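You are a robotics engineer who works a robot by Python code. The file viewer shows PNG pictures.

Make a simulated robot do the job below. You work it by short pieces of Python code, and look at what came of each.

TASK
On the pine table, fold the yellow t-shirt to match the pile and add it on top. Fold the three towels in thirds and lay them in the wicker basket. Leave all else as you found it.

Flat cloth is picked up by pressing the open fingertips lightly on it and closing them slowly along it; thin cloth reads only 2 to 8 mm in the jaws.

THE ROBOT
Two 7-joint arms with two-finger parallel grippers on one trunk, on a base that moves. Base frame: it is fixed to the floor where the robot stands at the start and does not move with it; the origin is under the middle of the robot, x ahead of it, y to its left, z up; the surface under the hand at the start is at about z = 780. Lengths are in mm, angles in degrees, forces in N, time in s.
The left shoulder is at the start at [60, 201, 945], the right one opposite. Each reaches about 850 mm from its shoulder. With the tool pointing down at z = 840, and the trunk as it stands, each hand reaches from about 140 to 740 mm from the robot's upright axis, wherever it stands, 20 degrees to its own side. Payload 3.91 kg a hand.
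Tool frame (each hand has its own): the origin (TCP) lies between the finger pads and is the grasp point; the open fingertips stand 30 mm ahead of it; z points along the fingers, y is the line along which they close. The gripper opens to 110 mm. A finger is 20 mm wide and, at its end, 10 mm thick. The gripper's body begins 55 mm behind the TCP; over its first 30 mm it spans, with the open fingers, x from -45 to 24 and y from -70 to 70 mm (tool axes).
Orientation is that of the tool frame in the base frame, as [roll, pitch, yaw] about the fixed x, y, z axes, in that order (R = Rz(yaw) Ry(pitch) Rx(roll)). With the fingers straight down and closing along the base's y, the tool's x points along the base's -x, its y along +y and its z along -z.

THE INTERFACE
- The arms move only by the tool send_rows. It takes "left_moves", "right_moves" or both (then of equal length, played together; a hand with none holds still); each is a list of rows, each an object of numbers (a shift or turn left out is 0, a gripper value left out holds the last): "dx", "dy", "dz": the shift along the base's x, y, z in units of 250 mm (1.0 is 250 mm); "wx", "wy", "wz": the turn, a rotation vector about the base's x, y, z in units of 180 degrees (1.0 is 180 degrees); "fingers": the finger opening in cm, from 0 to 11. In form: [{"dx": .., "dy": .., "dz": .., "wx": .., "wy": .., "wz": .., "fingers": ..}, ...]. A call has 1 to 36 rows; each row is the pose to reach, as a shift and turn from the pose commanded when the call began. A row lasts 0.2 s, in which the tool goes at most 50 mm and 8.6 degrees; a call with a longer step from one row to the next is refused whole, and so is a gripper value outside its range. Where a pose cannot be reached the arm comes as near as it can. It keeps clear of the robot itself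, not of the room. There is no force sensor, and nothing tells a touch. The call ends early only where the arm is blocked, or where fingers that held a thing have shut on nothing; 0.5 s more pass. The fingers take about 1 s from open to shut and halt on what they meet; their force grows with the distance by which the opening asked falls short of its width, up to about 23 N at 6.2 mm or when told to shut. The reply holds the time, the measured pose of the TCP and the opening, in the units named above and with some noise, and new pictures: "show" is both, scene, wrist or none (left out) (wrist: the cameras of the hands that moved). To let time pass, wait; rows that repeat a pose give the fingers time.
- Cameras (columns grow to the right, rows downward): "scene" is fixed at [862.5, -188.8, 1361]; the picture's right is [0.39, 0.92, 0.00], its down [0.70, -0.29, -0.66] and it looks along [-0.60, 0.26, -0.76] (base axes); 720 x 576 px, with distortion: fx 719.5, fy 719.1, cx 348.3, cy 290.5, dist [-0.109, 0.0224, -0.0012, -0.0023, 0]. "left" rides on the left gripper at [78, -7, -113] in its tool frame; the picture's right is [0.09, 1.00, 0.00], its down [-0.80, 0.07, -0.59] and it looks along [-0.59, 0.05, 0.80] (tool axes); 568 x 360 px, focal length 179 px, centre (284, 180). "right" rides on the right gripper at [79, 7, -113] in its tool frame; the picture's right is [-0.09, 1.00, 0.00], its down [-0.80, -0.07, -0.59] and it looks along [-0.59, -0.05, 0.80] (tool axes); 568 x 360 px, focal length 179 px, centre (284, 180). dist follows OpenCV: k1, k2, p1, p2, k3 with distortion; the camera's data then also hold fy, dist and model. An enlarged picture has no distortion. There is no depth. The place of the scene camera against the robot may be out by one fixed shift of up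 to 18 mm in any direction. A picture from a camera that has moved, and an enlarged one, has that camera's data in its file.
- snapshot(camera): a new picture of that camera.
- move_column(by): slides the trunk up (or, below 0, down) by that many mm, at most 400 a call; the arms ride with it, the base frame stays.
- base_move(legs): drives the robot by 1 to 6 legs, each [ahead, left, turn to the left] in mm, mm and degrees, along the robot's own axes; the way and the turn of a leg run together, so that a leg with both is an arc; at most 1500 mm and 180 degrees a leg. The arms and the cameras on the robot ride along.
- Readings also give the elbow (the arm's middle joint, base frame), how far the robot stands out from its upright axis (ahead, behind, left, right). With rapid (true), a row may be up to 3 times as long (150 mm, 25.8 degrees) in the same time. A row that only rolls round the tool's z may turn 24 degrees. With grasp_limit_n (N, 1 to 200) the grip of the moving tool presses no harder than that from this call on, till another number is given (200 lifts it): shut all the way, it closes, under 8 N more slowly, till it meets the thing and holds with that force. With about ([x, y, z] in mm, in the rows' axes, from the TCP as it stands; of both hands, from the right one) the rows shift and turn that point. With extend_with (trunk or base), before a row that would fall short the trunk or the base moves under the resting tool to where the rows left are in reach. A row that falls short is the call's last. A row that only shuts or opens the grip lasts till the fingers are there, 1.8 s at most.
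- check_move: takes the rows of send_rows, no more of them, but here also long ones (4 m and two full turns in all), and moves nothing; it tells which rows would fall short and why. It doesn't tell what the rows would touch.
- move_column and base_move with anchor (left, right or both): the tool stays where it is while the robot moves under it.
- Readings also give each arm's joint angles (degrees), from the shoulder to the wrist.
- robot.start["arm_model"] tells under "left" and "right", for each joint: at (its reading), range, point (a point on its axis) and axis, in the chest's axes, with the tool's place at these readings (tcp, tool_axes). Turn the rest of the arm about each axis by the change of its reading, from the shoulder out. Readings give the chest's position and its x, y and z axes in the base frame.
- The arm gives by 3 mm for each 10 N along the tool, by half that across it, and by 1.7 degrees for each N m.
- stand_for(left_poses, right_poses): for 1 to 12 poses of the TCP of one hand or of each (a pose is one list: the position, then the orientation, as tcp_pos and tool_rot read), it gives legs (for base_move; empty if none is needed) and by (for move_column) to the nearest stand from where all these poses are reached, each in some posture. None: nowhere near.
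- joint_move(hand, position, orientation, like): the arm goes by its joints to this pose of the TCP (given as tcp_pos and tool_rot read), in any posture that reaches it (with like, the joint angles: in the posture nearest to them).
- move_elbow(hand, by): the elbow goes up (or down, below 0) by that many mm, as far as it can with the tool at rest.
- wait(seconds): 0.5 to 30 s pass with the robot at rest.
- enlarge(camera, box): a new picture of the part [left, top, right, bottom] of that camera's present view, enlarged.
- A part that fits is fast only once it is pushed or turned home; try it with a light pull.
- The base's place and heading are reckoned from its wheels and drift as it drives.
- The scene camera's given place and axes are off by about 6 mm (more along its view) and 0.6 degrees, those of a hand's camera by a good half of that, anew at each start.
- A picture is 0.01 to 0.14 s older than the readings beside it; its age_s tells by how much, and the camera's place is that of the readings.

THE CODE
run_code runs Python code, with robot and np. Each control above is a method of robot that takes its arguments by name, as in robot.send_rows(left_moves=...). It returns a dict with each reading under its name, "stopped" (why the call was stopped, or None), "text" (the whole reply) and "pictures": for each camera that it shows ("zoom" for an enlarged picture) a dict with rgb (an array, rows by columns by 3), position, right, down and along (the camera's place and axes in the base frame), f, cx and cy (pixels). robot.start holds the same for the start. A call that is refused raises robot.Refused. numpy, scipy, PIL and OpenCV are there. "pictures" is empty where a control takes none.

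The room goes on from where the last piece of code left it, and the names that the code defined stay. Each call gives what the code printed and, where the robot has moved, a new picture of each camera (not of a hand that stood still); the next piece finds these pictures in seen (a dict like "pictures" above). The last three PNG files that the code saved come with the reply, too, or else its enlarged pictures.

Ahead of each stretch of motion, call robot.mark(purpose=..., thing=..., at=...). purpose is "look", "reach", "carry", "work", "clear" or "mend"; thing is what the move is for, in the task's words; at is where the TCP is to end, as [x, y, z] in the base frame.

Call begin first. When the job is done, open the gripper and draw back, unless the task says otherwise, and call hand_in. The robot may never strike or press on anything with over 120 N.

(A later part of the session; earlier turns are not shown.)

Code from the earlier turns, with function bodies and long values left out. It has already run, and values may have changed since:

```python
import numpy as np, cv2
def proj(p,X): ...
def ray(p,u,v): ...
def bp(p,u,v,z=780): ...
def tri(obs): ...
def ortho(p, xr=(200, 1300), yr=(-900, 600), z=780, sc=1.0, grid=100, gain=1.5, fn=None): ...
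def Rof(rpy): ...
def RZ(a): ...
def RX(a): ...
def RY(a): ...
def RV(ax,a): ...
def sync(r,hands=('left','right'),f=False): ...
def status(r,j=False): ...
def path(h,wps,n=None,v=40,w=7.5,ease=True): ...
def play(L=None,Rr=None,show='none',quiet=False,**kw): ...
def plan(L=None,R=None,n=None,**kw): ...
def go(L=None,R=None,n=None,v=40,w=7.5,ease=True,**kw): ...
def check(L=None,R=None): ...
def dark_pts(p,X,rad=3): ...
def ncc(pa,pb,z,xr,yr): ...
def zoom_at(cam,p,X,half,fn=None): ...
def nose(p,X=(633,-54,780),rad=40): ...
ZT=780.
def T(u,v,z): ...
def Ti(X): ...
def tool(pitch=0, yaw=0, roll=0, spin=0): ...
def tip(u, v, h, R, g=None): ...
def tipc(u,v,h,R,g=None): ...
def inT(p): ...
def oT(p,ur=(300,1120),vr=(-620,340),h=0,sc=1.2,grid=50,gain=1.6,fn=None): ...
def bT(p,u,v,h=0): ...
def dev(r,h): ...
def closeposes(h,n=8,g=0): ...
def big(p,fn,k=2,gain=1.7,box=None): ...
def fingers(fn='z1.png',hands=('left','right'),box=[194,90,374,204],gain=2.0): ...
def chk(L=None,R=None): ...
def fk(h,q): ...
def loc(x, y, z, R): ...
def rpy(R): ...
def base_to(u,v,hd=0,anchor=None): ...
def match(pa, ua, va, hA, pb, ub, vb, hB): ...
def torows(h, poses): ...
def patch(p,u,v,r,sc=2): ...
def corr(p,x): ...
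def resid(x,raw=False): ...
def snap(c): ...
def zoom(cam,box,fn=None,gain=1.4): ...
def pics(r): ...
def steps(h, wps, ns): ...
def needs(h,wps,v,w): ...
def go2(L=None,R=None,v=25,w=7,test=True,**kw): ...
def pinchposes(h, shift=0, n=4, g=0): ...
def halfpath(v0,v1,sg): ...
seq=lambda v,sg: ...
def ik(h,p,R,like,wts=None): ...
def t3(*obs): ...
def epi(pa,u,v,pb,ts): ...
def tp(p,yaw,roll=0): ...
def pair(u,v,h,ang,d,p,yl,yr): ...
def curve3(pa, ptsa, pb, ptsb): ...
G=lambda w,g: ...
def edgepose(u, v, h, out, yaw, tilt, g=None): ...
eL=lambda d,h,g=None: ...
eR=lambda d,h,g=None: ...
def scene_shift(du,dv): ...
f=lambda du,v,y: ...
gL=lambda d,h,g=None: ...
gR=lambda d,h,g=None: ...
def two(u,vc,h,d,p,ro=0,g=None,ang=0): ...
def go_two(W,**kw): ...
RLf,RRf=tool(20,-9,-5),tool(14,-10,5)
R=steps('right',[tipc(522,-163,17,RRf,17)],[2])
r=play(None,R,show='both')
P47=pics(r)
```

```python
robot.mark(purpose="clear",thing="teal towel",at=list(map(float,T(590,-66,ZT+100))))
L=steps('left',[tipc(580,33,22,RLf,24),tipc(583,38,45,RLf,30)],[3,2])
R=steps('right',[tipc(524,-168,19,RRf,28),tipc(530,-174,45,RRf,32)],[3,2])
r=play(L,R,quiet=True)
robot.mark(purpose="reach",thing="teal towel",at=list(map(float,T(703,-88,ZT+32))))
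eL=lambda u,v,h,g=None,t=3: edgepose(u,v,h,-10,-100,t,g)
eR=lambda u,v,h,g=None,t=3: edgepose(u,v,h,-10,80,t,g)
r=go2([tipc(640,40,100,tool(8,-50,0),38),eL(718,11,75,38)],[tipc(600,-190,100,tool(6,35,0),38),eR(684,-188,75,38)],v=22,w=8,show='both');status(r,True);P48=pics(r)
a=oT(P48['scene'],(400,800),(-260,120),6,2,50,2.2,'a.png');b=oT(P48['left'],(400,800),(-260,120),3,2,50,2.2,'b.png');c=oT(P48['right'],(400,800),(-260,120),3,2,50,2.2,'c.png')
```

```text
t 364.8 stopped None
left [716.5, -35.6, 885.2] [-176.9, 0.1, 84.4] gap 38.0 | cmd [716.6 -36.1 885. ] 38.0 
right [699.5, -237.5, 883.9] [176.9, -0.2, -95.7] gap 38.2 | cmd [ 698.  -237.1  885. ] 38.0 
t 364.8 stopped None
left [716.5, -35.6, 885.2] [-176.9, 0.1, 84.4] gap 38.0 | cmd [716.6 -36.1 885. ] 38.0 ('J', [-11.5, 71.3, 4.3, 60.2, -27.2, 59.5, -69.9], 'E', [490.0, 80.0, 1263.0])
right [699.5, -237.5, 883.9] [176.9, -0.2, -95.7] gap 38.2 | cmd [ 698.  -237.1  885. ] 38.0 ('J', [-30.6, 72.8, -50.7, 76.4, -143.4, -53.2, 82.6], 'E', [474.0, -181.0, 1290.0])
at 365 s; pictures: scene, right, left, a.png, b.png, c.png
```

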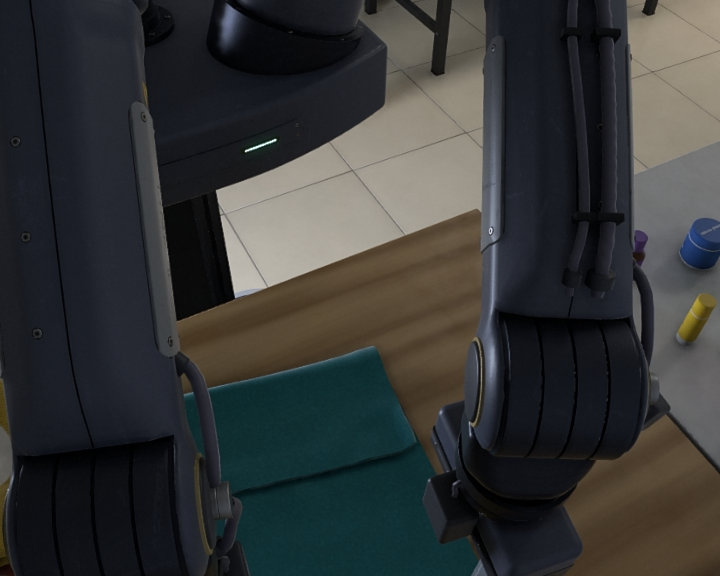

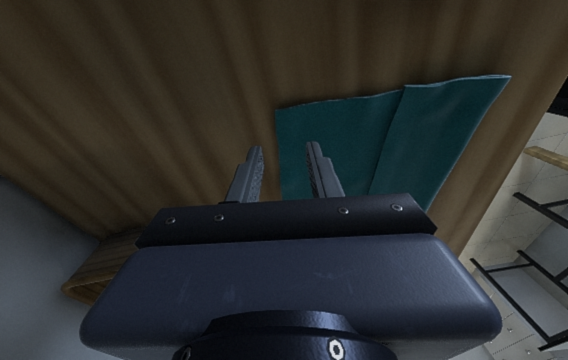

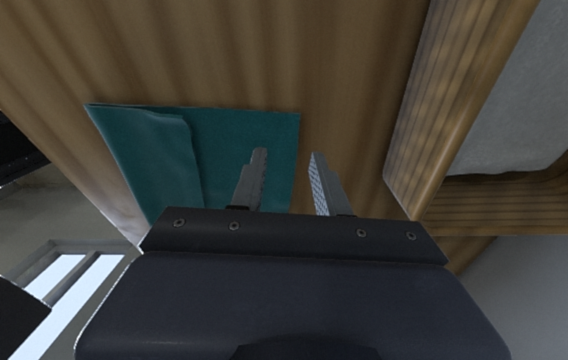

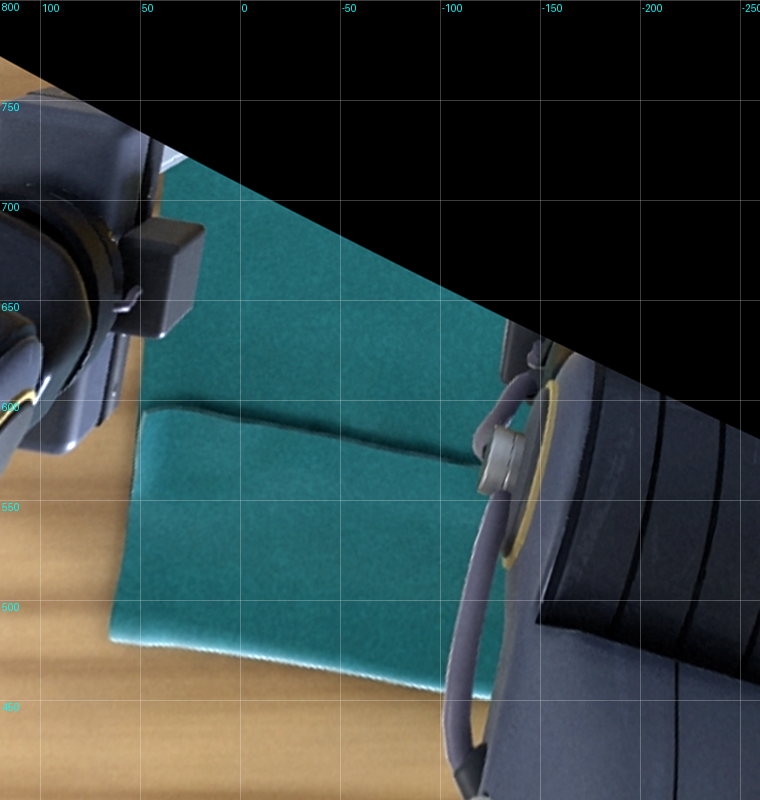

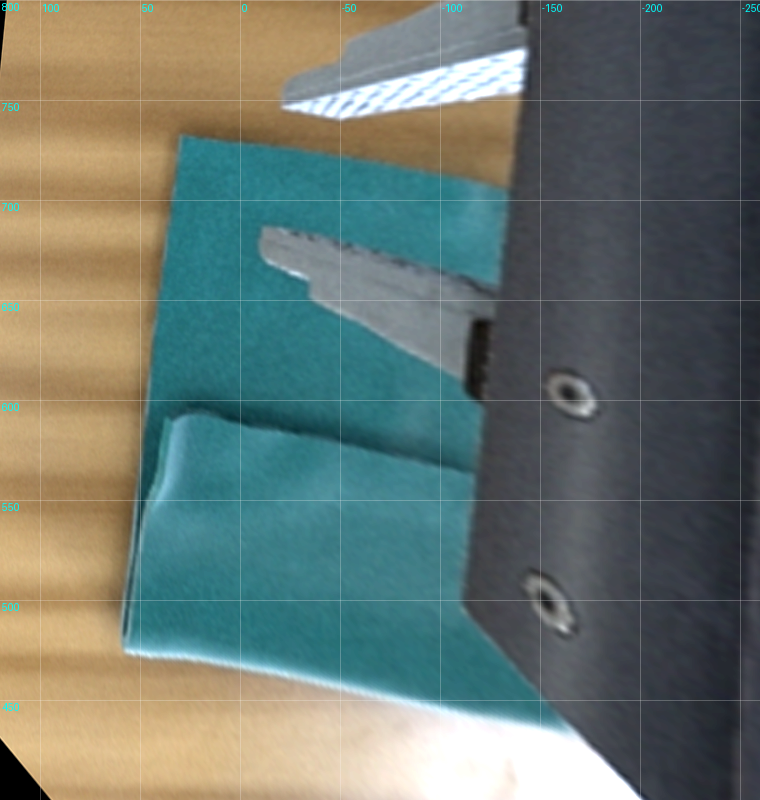

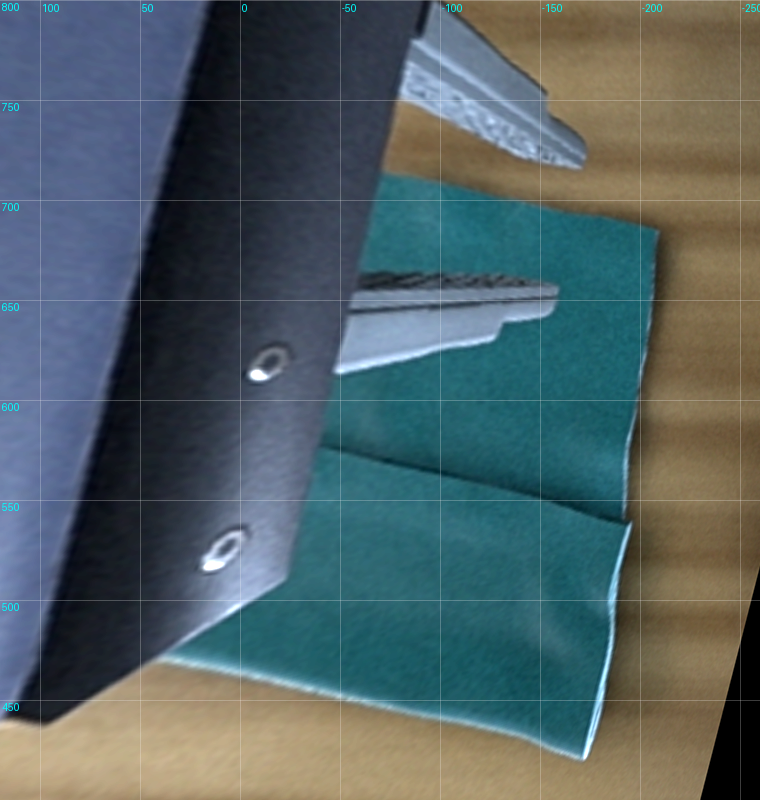

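```python
AX=np.array([np.cos(np.radians(-11.5)),np.sin(np.radians(-11.5))])
def eP(h,pt,s,hh,tilt,g=None,out=-11.5):
    ax=np.array([np.cos(np.radians(out)),np.sin(np.radians(out))]);q=np.array(pt)+s*ax
    return edgepose(q[0],q[1],hh,out,out+(-90 if h=='left' else 90),tilt,g)
EL,ER=(727,5.5),(690,-184.5)   # points on the far edge
print(edgepose(600,0,0,0,90,10)[1].as_matrix()[:,2])
def arc2(h,pt,send,lat=0):
    n=np.array([-AX[1],AX[0]]);W=[]
    for f,s,hh,t in ((0,-30,25,3),(.15,-55,68,0),(.5,-110,95,-8),(.85,-170,72,-18),(1,send,26,-26)):
        W.append(eP(h,np.array(pt)+n*lat*f,s,hh,t))
    return W
chk([eP('left',EL,-13,2,3)]+arc2('left',EL,-207),[eP('right',ER,-13,2,3)]+arc2('right',ER,-210))
print([ (np.array(p)+s*AX).round() for p,s in ((EL,-207),(ER,-210))])
```

```text
[-0.17313639 -0.01332212 -0.98480775]
every row is in reach
[array([524.,  47.]), array([ 484., -143.])]
at 365 s; pictures: scene
```

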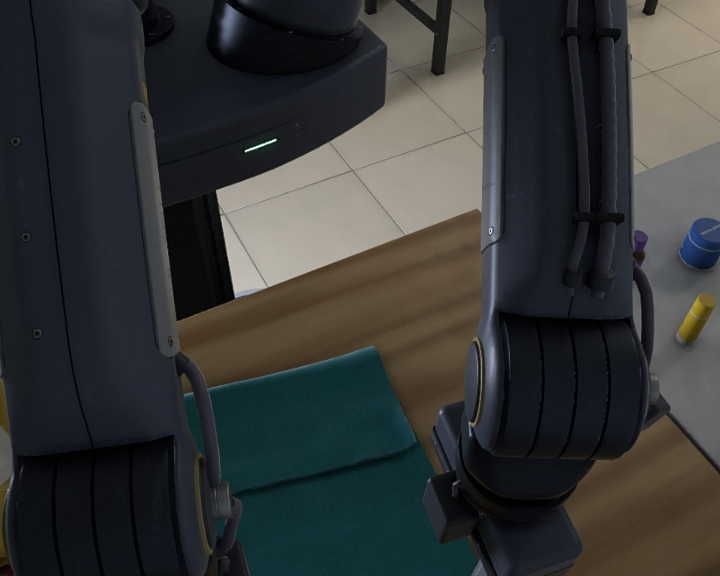

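```python
r=go2([eP('left',EL,-13,18,3,38),eP('left',EL,-13,1.2,3,38)],[eP('right',ER,-13,18,3,38),eP('right',ER,-13,1.2,3,38)],v=16)
print(dev(r,'left'),dev(r,'right'))
L=steps('left',[eP('left',EL,-27,1.2,3,0)],[4]);R=steps('right',[eP('right',ER,-27,1.2,3,0)],[4])
r=play(L+[L[-1]],R+[R[-1]],show='wrist');fingers('z1.png')
```

```text
t 366.5 stopped None
left [713.0, -39.4, 812.6] [-177.1, 0.3, 82.9] gap 38.0 | cmd [713.1 -39.3 811.2] 38.0 
right [691.3, -232.7, 811.3] [176.8, 0.0, -97.1] gap 38.2 | cmd [ 690.8 -231.6  811.2] 38.0 
[-0.1 -0.1  1.4] [ 0.5 -1.1  0.1]
t 368.3 stopped None
left [699.4, -37.3, 813.0] [-176.9, 0.0, 83.1] gap 6.0 | cmd [699.2 -37.6 811.2] 0.0 
right [677.8, -230.5, 811.7] [176.9, 0.0, -97.1] gap 5.5 | cmd [ 676.9 -229.9  811.2] 0.0
at 368 s; pictures: scene, right, left, z1.png
```

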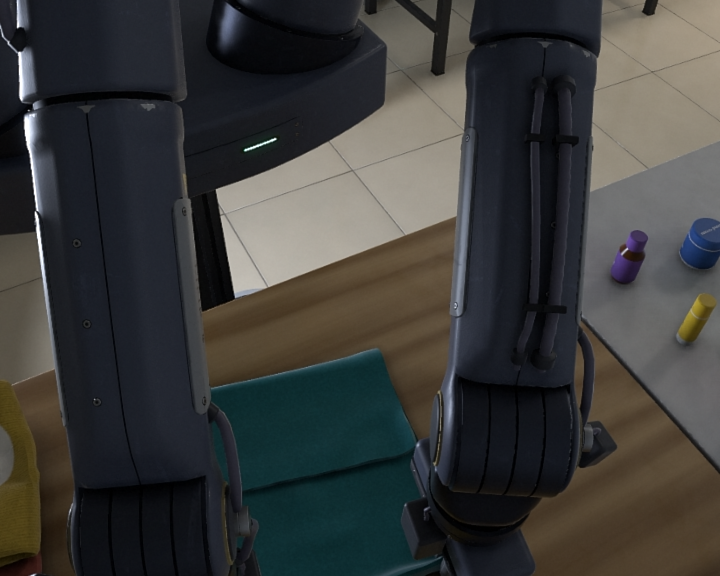

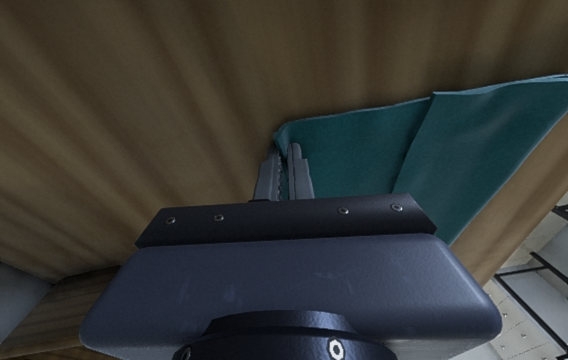

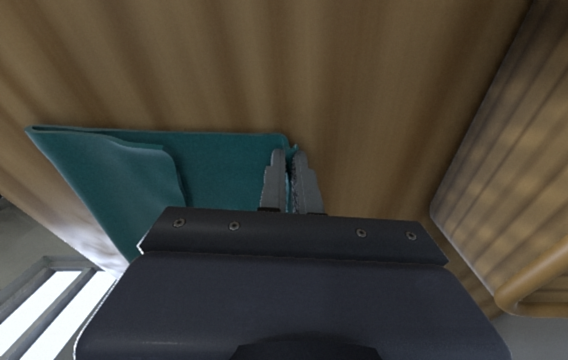

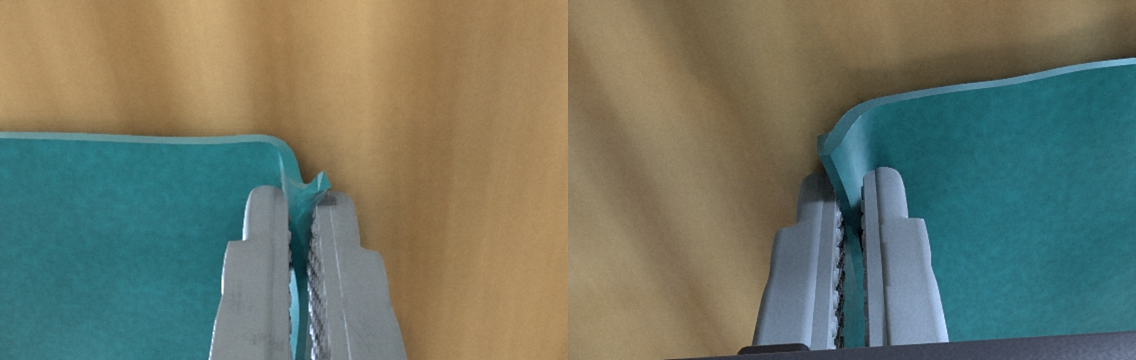

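```python
robot.mark(purpose="work",thing="teal towel",at=list(map(float,T(503,-60,ZT+52))))
r=go2(arc2('left',EL,-205,-12),arc2('right',ER,-208,-12),v=18,show='both');status(r,True);P49=pics(r)
a=oT(P49['scene'],(400,700),(-260,120),12,2,50,2.2,'a.png');b=oT(P49['left'],(400,700),(-260,120),8,2,50,2.2,'b.png');c=oT(P49['right'],(400,700),(-260,120),8,2,50,2.2,'c.png')
```

```text
t 372.3 stopped None
left [506.3, -25.3, 832.9] [153.9, -0.2, 82.9] gap 4.8 | cmd [506.5 -25.7 833. ] 0.0 
right [481.6, -218.1, 832.1] [-153.8, 0.2, -97.1] gap 5.0 | cmd [ 481.2 -217.6  833. ] 0.0 
t 372.3 stopped None
left [506.3, -25.3, 832.9] [153.9, -0.2, 82.9] gap 4.8 | cmd [506.5 -25.7 833. ] 0.0 ('J', [-56.8, 78.2, -40.5, 128.3, -20.9, -32.1, -37.8], 'E', [374.0, -142.0, 1299.0])
right [481.6, -218.1, 832.1] [-153.8, 0.2, -97.1] gap 5.0 | cmd [ 481.2 -217.6  833. ] 0.0 ('J', [-24.4, 65.4, -8.3, 135.1, -143.9, 43.4, 87.1], 'E', [479.0, -230.0, 1315.0])
at 372 s; pictures: scene, right, left, a.png, b.png, c.png
```

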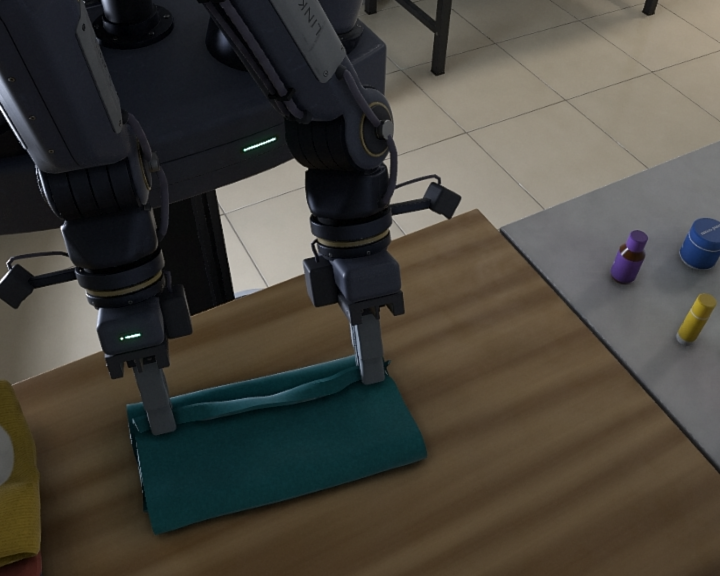

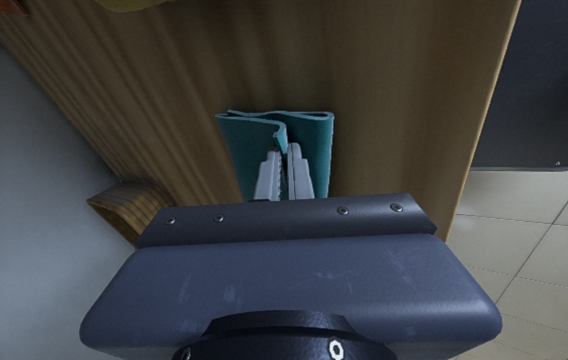

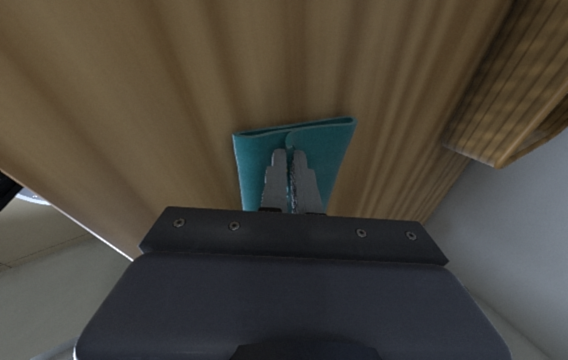

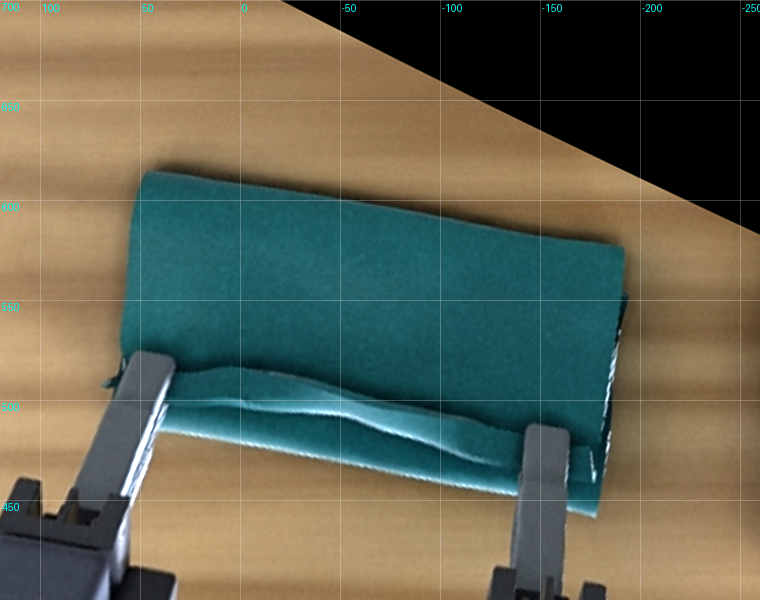

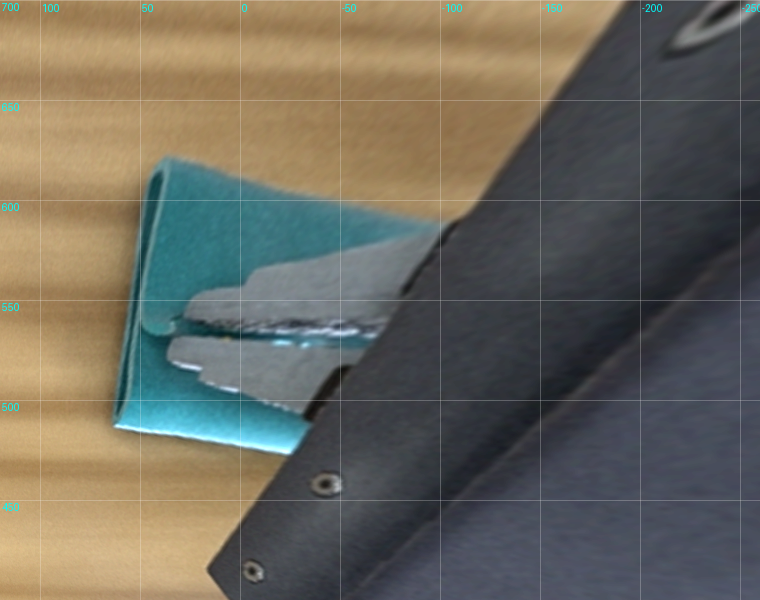

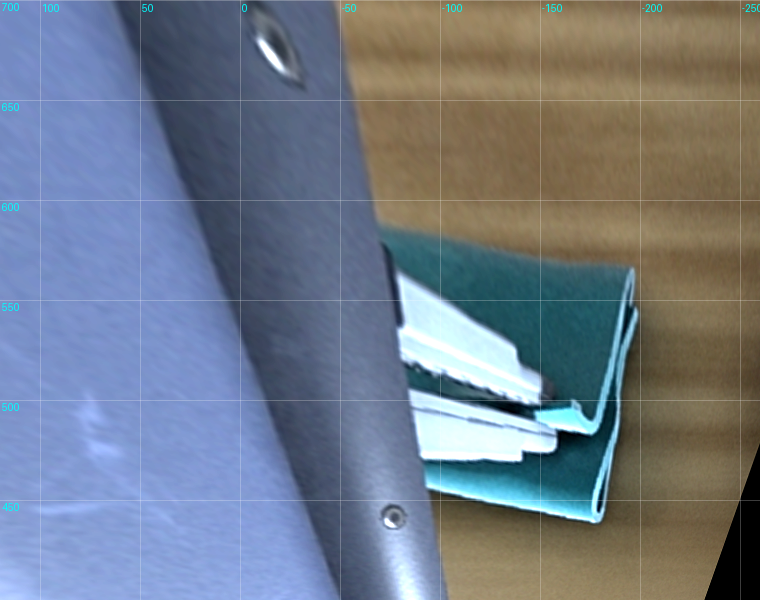

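```python
robot.mark(purpose="clear",thing="teal towel",at=list(map(float,T(490,-60,ZT+95))))
n_=np.array([-AX[1],AX[0]]);pl_=np.array(EL)-12*n_;pr_=np.array(ER)-12*n_
L=steps('left',[eP('left',pl_,-209,26,-26,24),eP('left',pl_,-238,33,-18,24),eP('left',pl_,-240,62,-12,30)],[3,3,2])
R=steps('right',[eP('right',pr_,-212,26,-26,24),eP('right',pr_,-241,33,-18,24),eP('right',pr_,-243,62,-12,30)],[3,3,2])
r=play(L,R,quiet=True)
robot.mark(purpose="reach",thing="teal towel",at=list(map(float,T(528,-65,ZT+35))))
r=go2([tip(547,45,62,tool(16,-10,-11),44)],[tip(509,-176,62,tool(16,-10,11),44)],v=22,w=8,show='both');status(r,True);P50=pics(r)
a=oT(P50['scene'],(400,700),(-260,120),12,2,50,2.2,'a.png');b=oT(P50['left'],(400,700),(-260,120),10,2,50,2.2,'b.png');c=oT(P50['right'],(400,700),(-260,120),10,2,50,2.2,'c.png')
```

```text
t 377.6 stopped None
left [534.0, -8.7, 872.1] [-168.7, 15.7, 177.5] gap 43.8 | cmd [534.2  -8.9 872.5] 44.0 
right [512.8, -243.7, 871.4] [168.7, 15.6, 171.3] gap 43.5 | cmd [ 512.2 -243.1  872.5] 44.0 
t 377.6 stopped None
left [534.0, -8.7, 872.1] [-168.7, 15.7, 177.5] gap 43.8 | cmd [534.2  -8.9 872.5] 44.0 ('J', [-18.0, 50.7, -12.0, 122.1, -2.4, -4.9, 3.0], 'E', [424.0, 96.0, 1367.0])
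right [512.8, -243.7, 871.4] [168.7, 15.6, 171.3] gap 43.5 | cmd [ 512.2 -243.1  872.5] 44.0 ('J', [13.7, 47.7, 15.4, 133.0, -130.3, 28.4, 133.4], 'E', [457.0, -437.0, 1332.0])
at 378 s; pictures: scene, right, left, a.png, b.png, c.png
```

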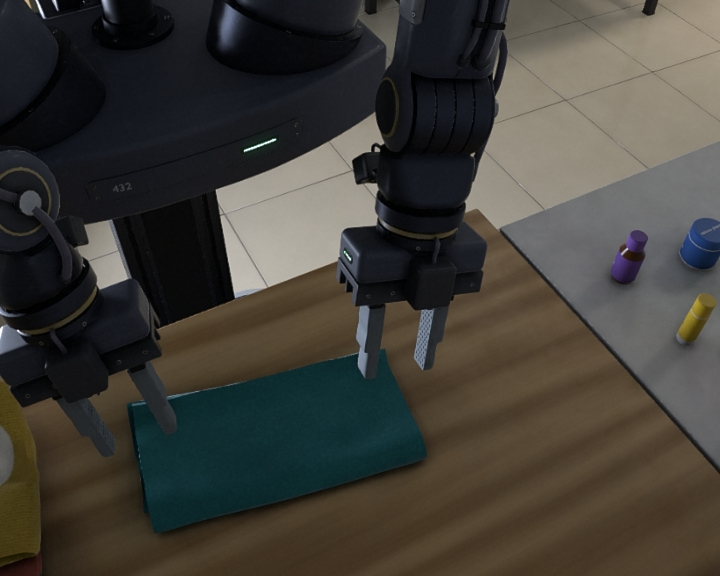

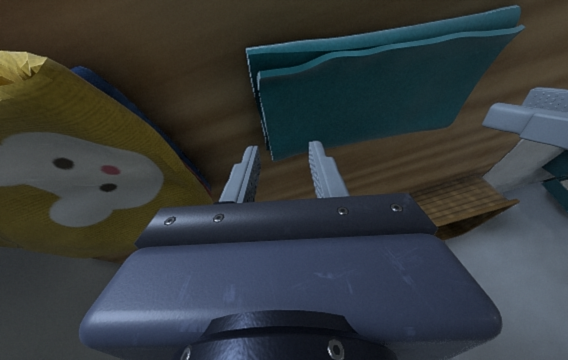

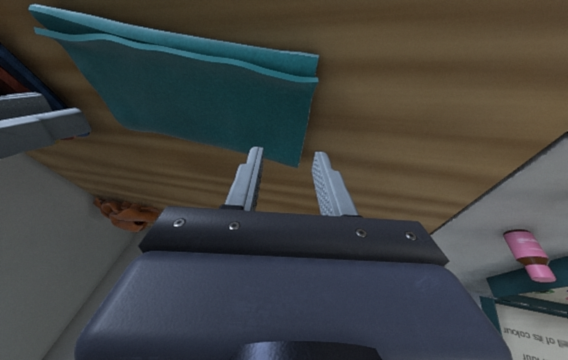

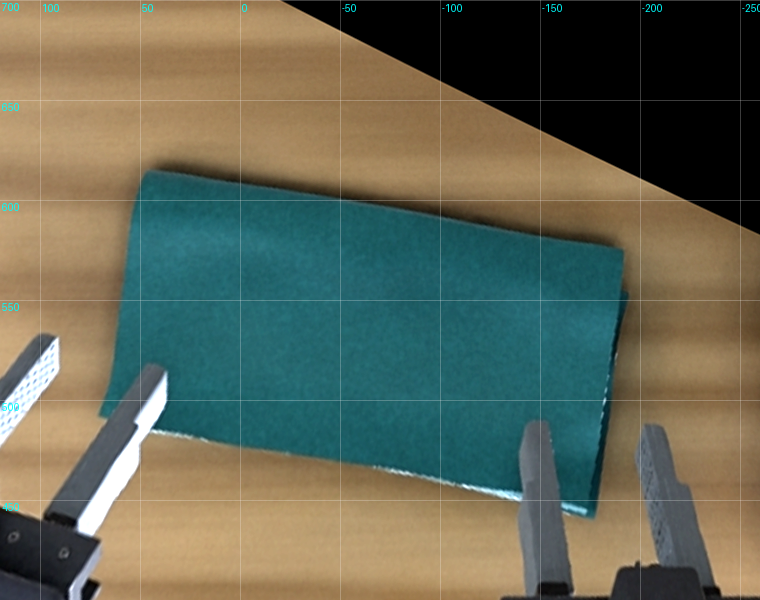

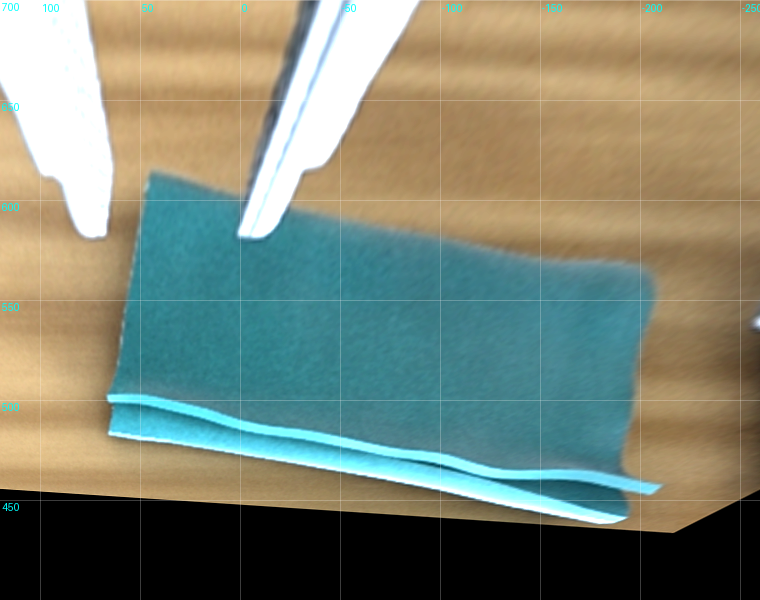

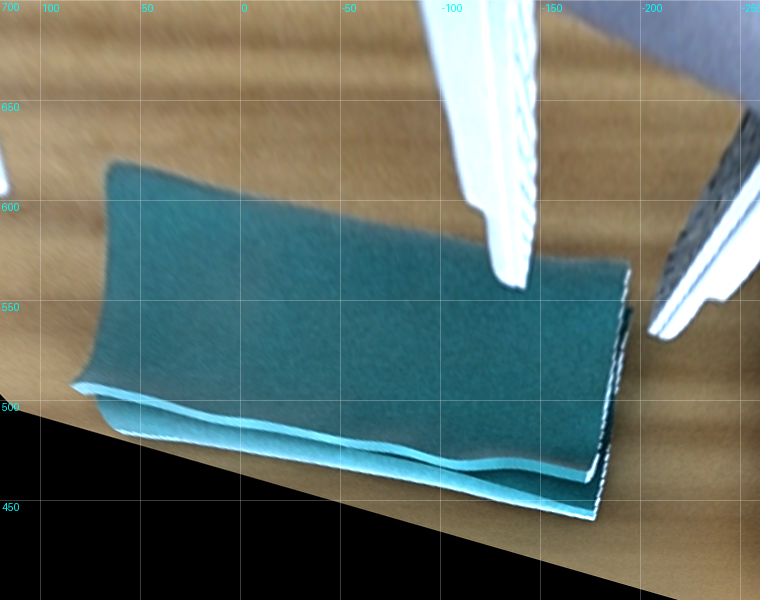

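```python
RL_,RR_=tool(16,-10,-11),tool(16,-10,11)
r=go2([tip(546.5,41,22,RL_,44),tip(546.5,41,5,RL_,44)],[tip(510.5,-174,22,RR_,44),tip(510.5,-174,5,RR_,44)],v=16)
print(dev(r,'left'),dev(r,'right'))
L=steps('left',[tip(544.5,29,6,RL_,0)],[4]);R=steps('right',[tip(512.5,-162,6,RR_,0)],[4])
r=play(L+[L[-1]],R+[R[-1]],show='both');fingers('z1.png')
```

```text
t 379.1 stopped None
left [533.9, -13.3, 816.8] [-168.8, 15.8, 177.4] gap 43.8 | cmd [534.1 -12.9 815.5] 44.0 
right [513.8, -241.9, 816.4] [168.8, 15.8, 171.3] gap 43.5 | cmd [ 513.6 -241.   815.5] 44.0 
[-0.2 -0.4  1.3] [ 0.2 -0.9  0.9]
t 380.6 stopped None
left [533.2, -25.5, 817.9] [-168.6, 15.6, 177.2] gap 11.5 | cmd [533.  -25.  816.5] 0.0 
right [515.7, -230.2, 817.7] [168.4, 15.6, 171.4] gap 8.2 | cmd [ 514.7 -228.9  816.5] 0.0
at 381 s; pictures: scene, right, left, z1.png
```

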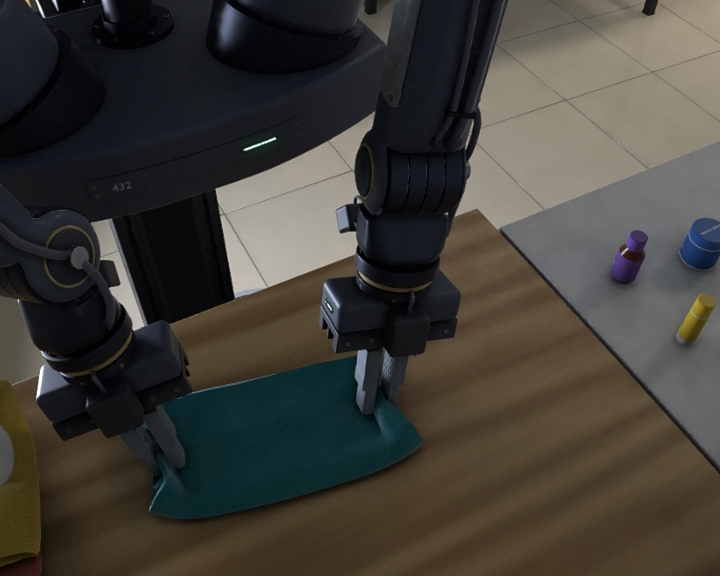

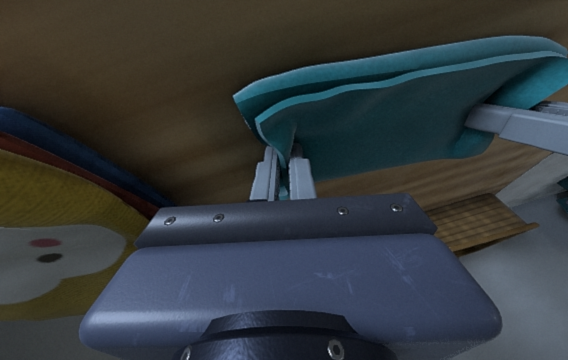

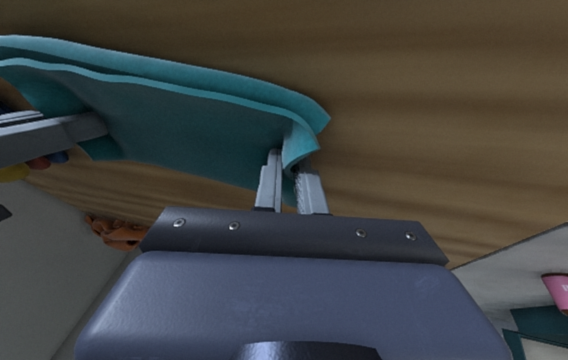

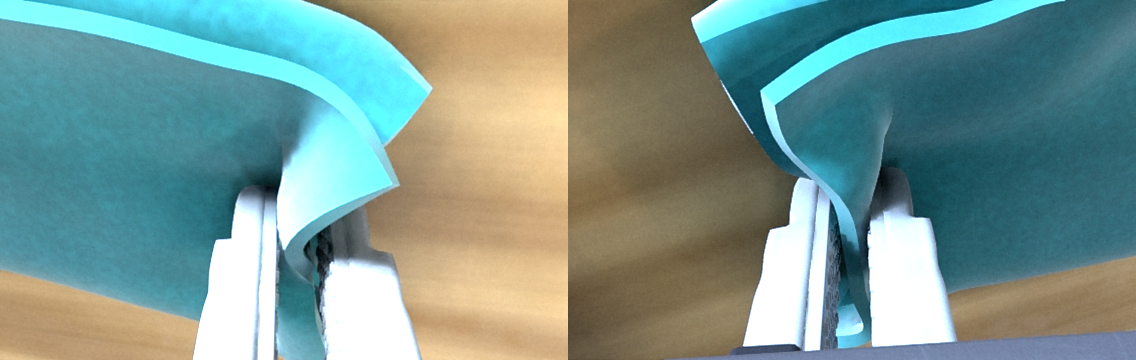

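```python
robot.mark(purpose="carry",thing="teal towel",at=list(map(float,T(953,95,ZT+65))))
W=[(tip(547,30,40,RL_),tip(514,-163,40,RR_)),two(570,-35,112,197,16,11,ang=-7),two(670,75,168,197,18,11)]
r=go_two(W,v=22,show='both');status(r,True);P51=pics(r)
```

```text
t 383.8 stopped None
left [645.6, 127.6, 976.1] [-168.1, 17.5, -172.2] gap 11.0 | cmd [645.1 127.1 976. ] 0.0 
right [661.8, -79.9, 974.6] [168.5, 17.6, -179.2] gap 7.8 | cmd [661.  -80.2 976. ] 0.0 
t 383.8 stopped None
left [645.6, 127.6, 976.1] [-168.1, 17.5, -172.2] gap 11.0 | cmd [645.1 127.1 976. ] 0.0 ('J', [-2.2, 36.0, -10.1, 101.8, -1.9, 23.9, -4.8], 'E', [367.0, 181.0, 1399.0])
right [661.8, -79.9, 974.6] [168.5, 17.6, -179.2] gap 7.8 | cmd [661.  -80.2 976. ] 0.0 ('J', [-6.9, 51.8, 22.5, 94.4, -60.9, 36.7, 68.1], 'E', [472.0, -344.0, 1347.0])
at 384 s; pictures: scene, right, left
```

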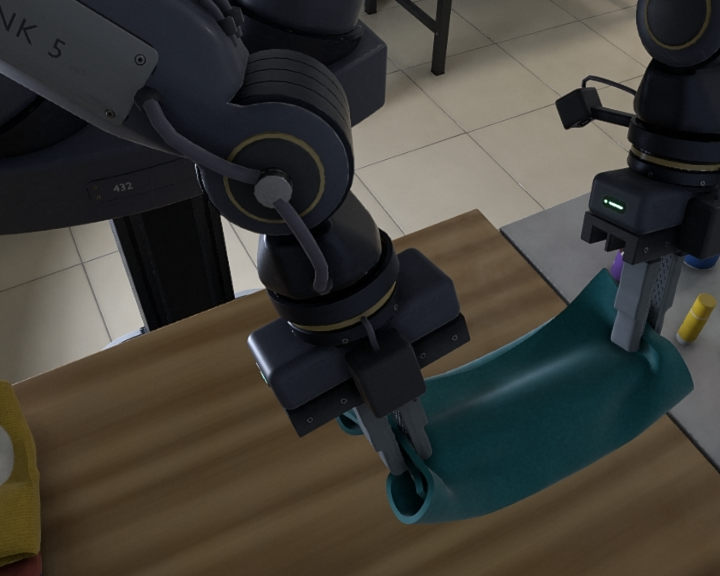

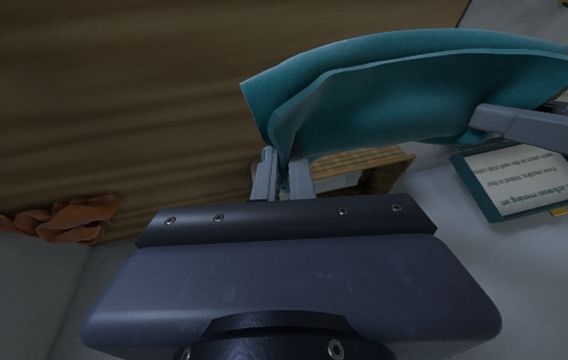

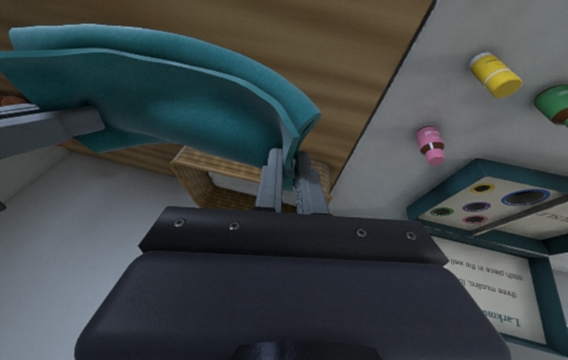

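```python
r=base_to(236,-30)
r=go_two([two(900,90,168,197,19,10),two(942,92,145,197,20,9),two(951,92,105,197,20,8)],v=26,show='both')
status(r,True);P52=pics(r)
a=oT(P52['left'],(780,1100),(-150,350),80,1.5,50,2.5,'a.png');b=oT(P52['right'],(780,1100),(-150,350),80,1.5,50,2.5,'b.png')
```

```text
base [239.7, -116.9, 4.3] T [237.9 -33.2   0. ] stopped None stands out [560.0, 290.0, 350.0, 310.0]
t 388.6 stopped None
left [923.2, 162.4, 912.6] [-171.3, 19.8, -172.5] gap 11.0 | cmd [923.1 164.  912.9] 0.0 
right [939.1, -41.0, 913.8] [171.2, 19.9, -178.5] gap 7.8 | cmd [938.8 -40.2 912.9] 0.0 
t 388.6 stopped None
left [923.2, 162.4, 912.6] [-171.3, 19.8, -172.5] gap 11.0 | cmd [923.1 164.  912.9] 0.0 ('J', [1.7, 64.5, -9.5, 56.9, -1.8, 37.5, -4.9], 'E', [584.0, 170.0, 1273.0])
right [939.1, -41.0, 913.8] [171.2, 19.9, -178.5] gap 7.8 | cmd [938.8 -40.2 912.9] 0.0 ('J', [-7.7, 80.4, 26.0, 43.9, -55.3, 50.1, 40.5], 'E', [642.0, -265.0, 1208.0])
at 389 s; pictures: scene, right, left, a.png, b.png
```

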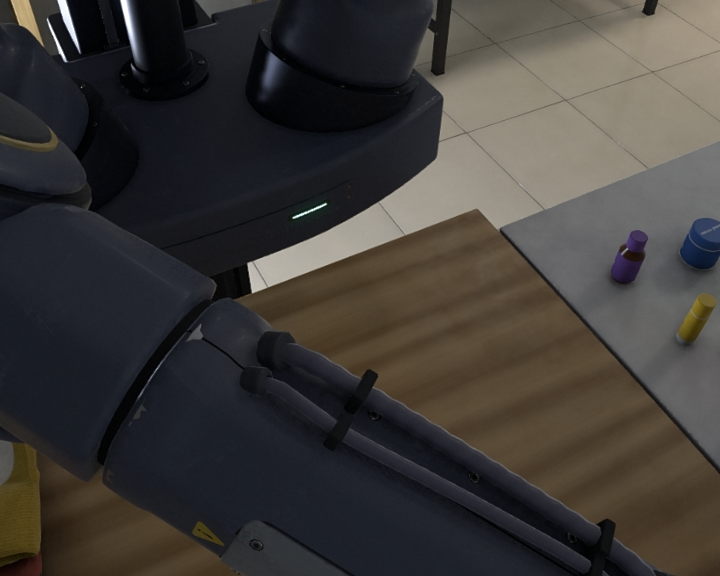

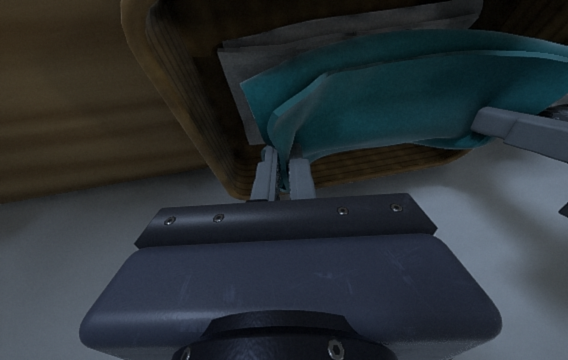

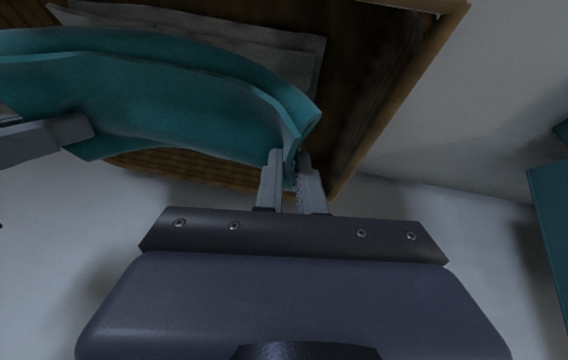

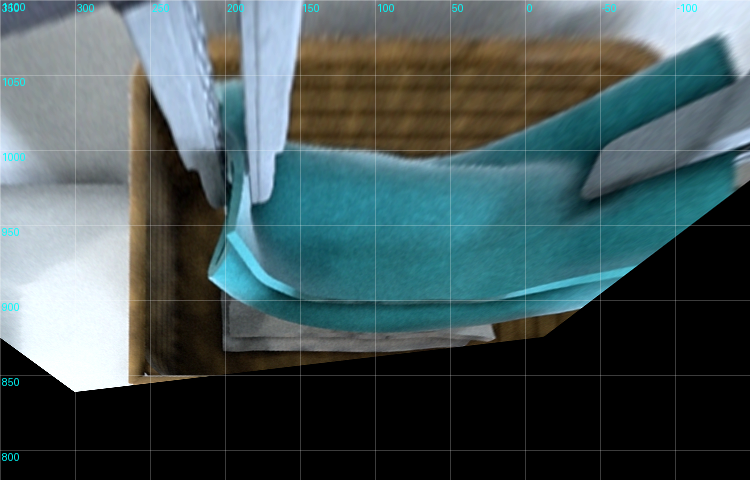

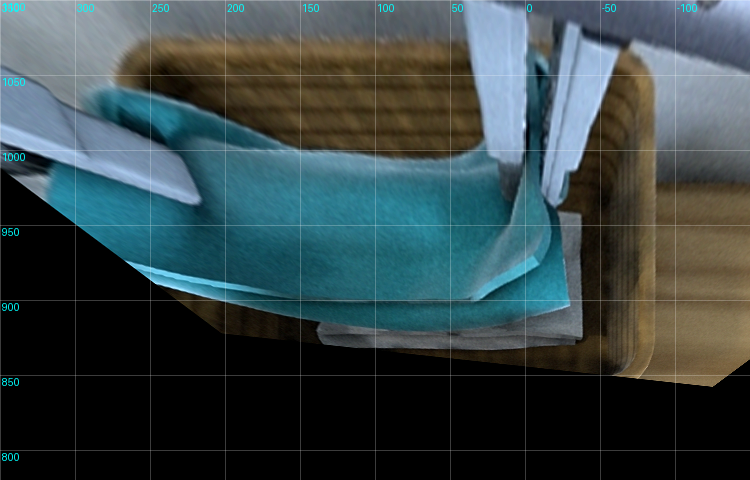

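```python
r=go_two([two(954,86,65,199,20,5),two(955,85,38,201,20,3)],v=16,show='wrist');P53=pics(r);print(dev(r,'left'),dev(r,'right'))
big(P53['left'],'a.png',1.5,2.5);big(P53['right'],'b.png',1.5,2.5)
```

```text
t 390.2 stopped None
left [928.1, 155.0, 846.2] [-176.4, 20.1, -174.5] gap 11.0 | cmd [927.6 156.9 846.2] 0.0 
right [943.3, -46.0, 847.6] [176.6, 20.1, -176.7] gap 7.8 | cmd [943.3 -46.4 846.2] 0.0 
[ 0.5 -1.9  0. ] [0.  0.4 1.4]
at 390 s; pictures: scene, right, left, a.png, b.png
```

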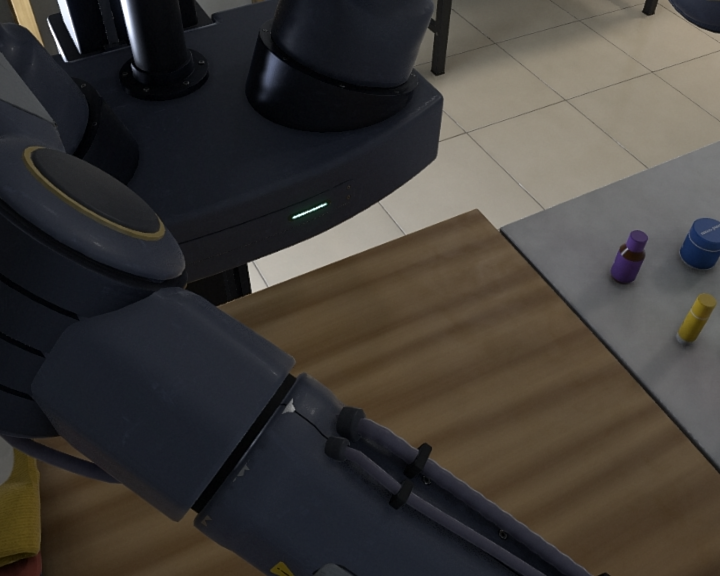

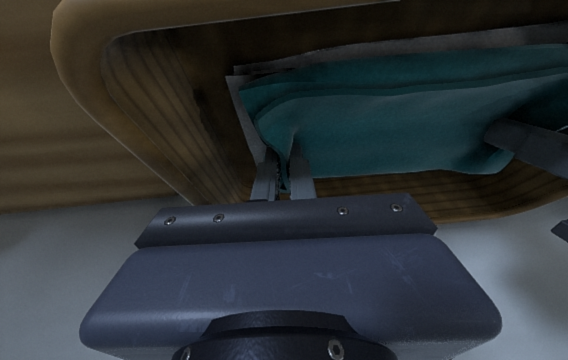

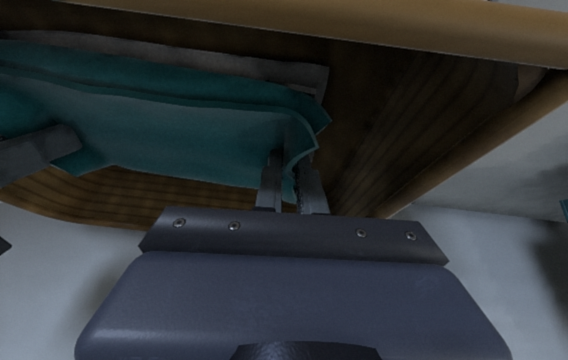

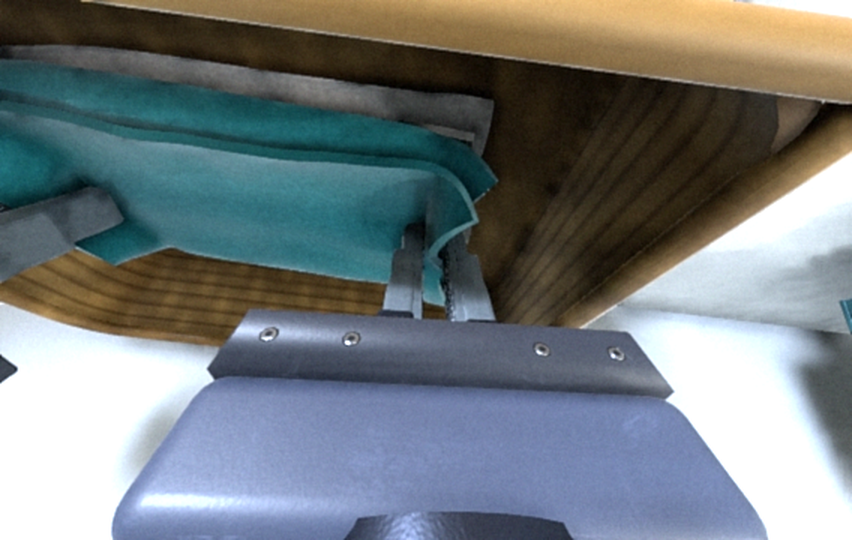

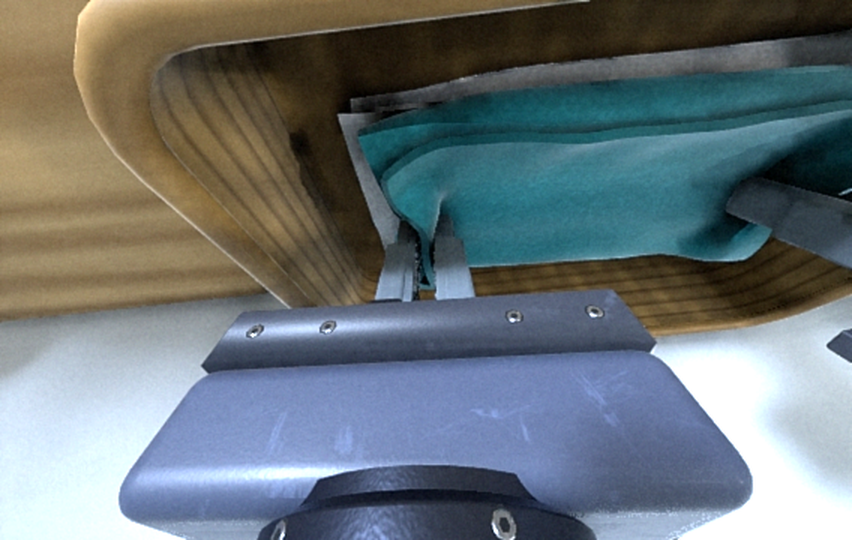

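```python
robot.mark(purpose="clear",thing="teal towel",at=list(map(float,T(880,60,ZT+200))))
RL_,RR_=tool(20,0,-3),tool(20,0,3)
L=steps('left',[tipc(955,192,38,RL_,36),tipc(955,196,46,RL_,42),tipc(947,196,105,RL_,42),tipc(880,170,185,tool(20,0,0),42)],[3,2,3,4])
R=steps('right',[tipc(955,-22,38,RR_,36),tipc(955,-26,46,RR_,42),tipc(947,-26,105,RR_,42),tipc(880,-70,185,tool(20,0,0),42)],[3,2,3,4])
r=play(L,R,show='both');P54=pics(r)
a=oT(P54['left'],(780,1100),(-150,350),35,1.5,50,2.5,'a.png');b=oT(P54['right'],(720,1100),(-620,300),30,1.3,50,2.5,'b.png')
```

```text
t 393.8 stopped None
left [854.2, 133.4, 993.5] [179.9, 19.9, -175.8] gap 42.0 | cmd [854.1 134.2 993.2] 42.0 
right [871.5, -104.5, 994.2] [-179.8, 20.0, -175.4] gap 42.2 | cmd [ 872.5 -105.1  993.2] 42.0
at 394 s; pictures: scene, right, left, a.png, b.png
```

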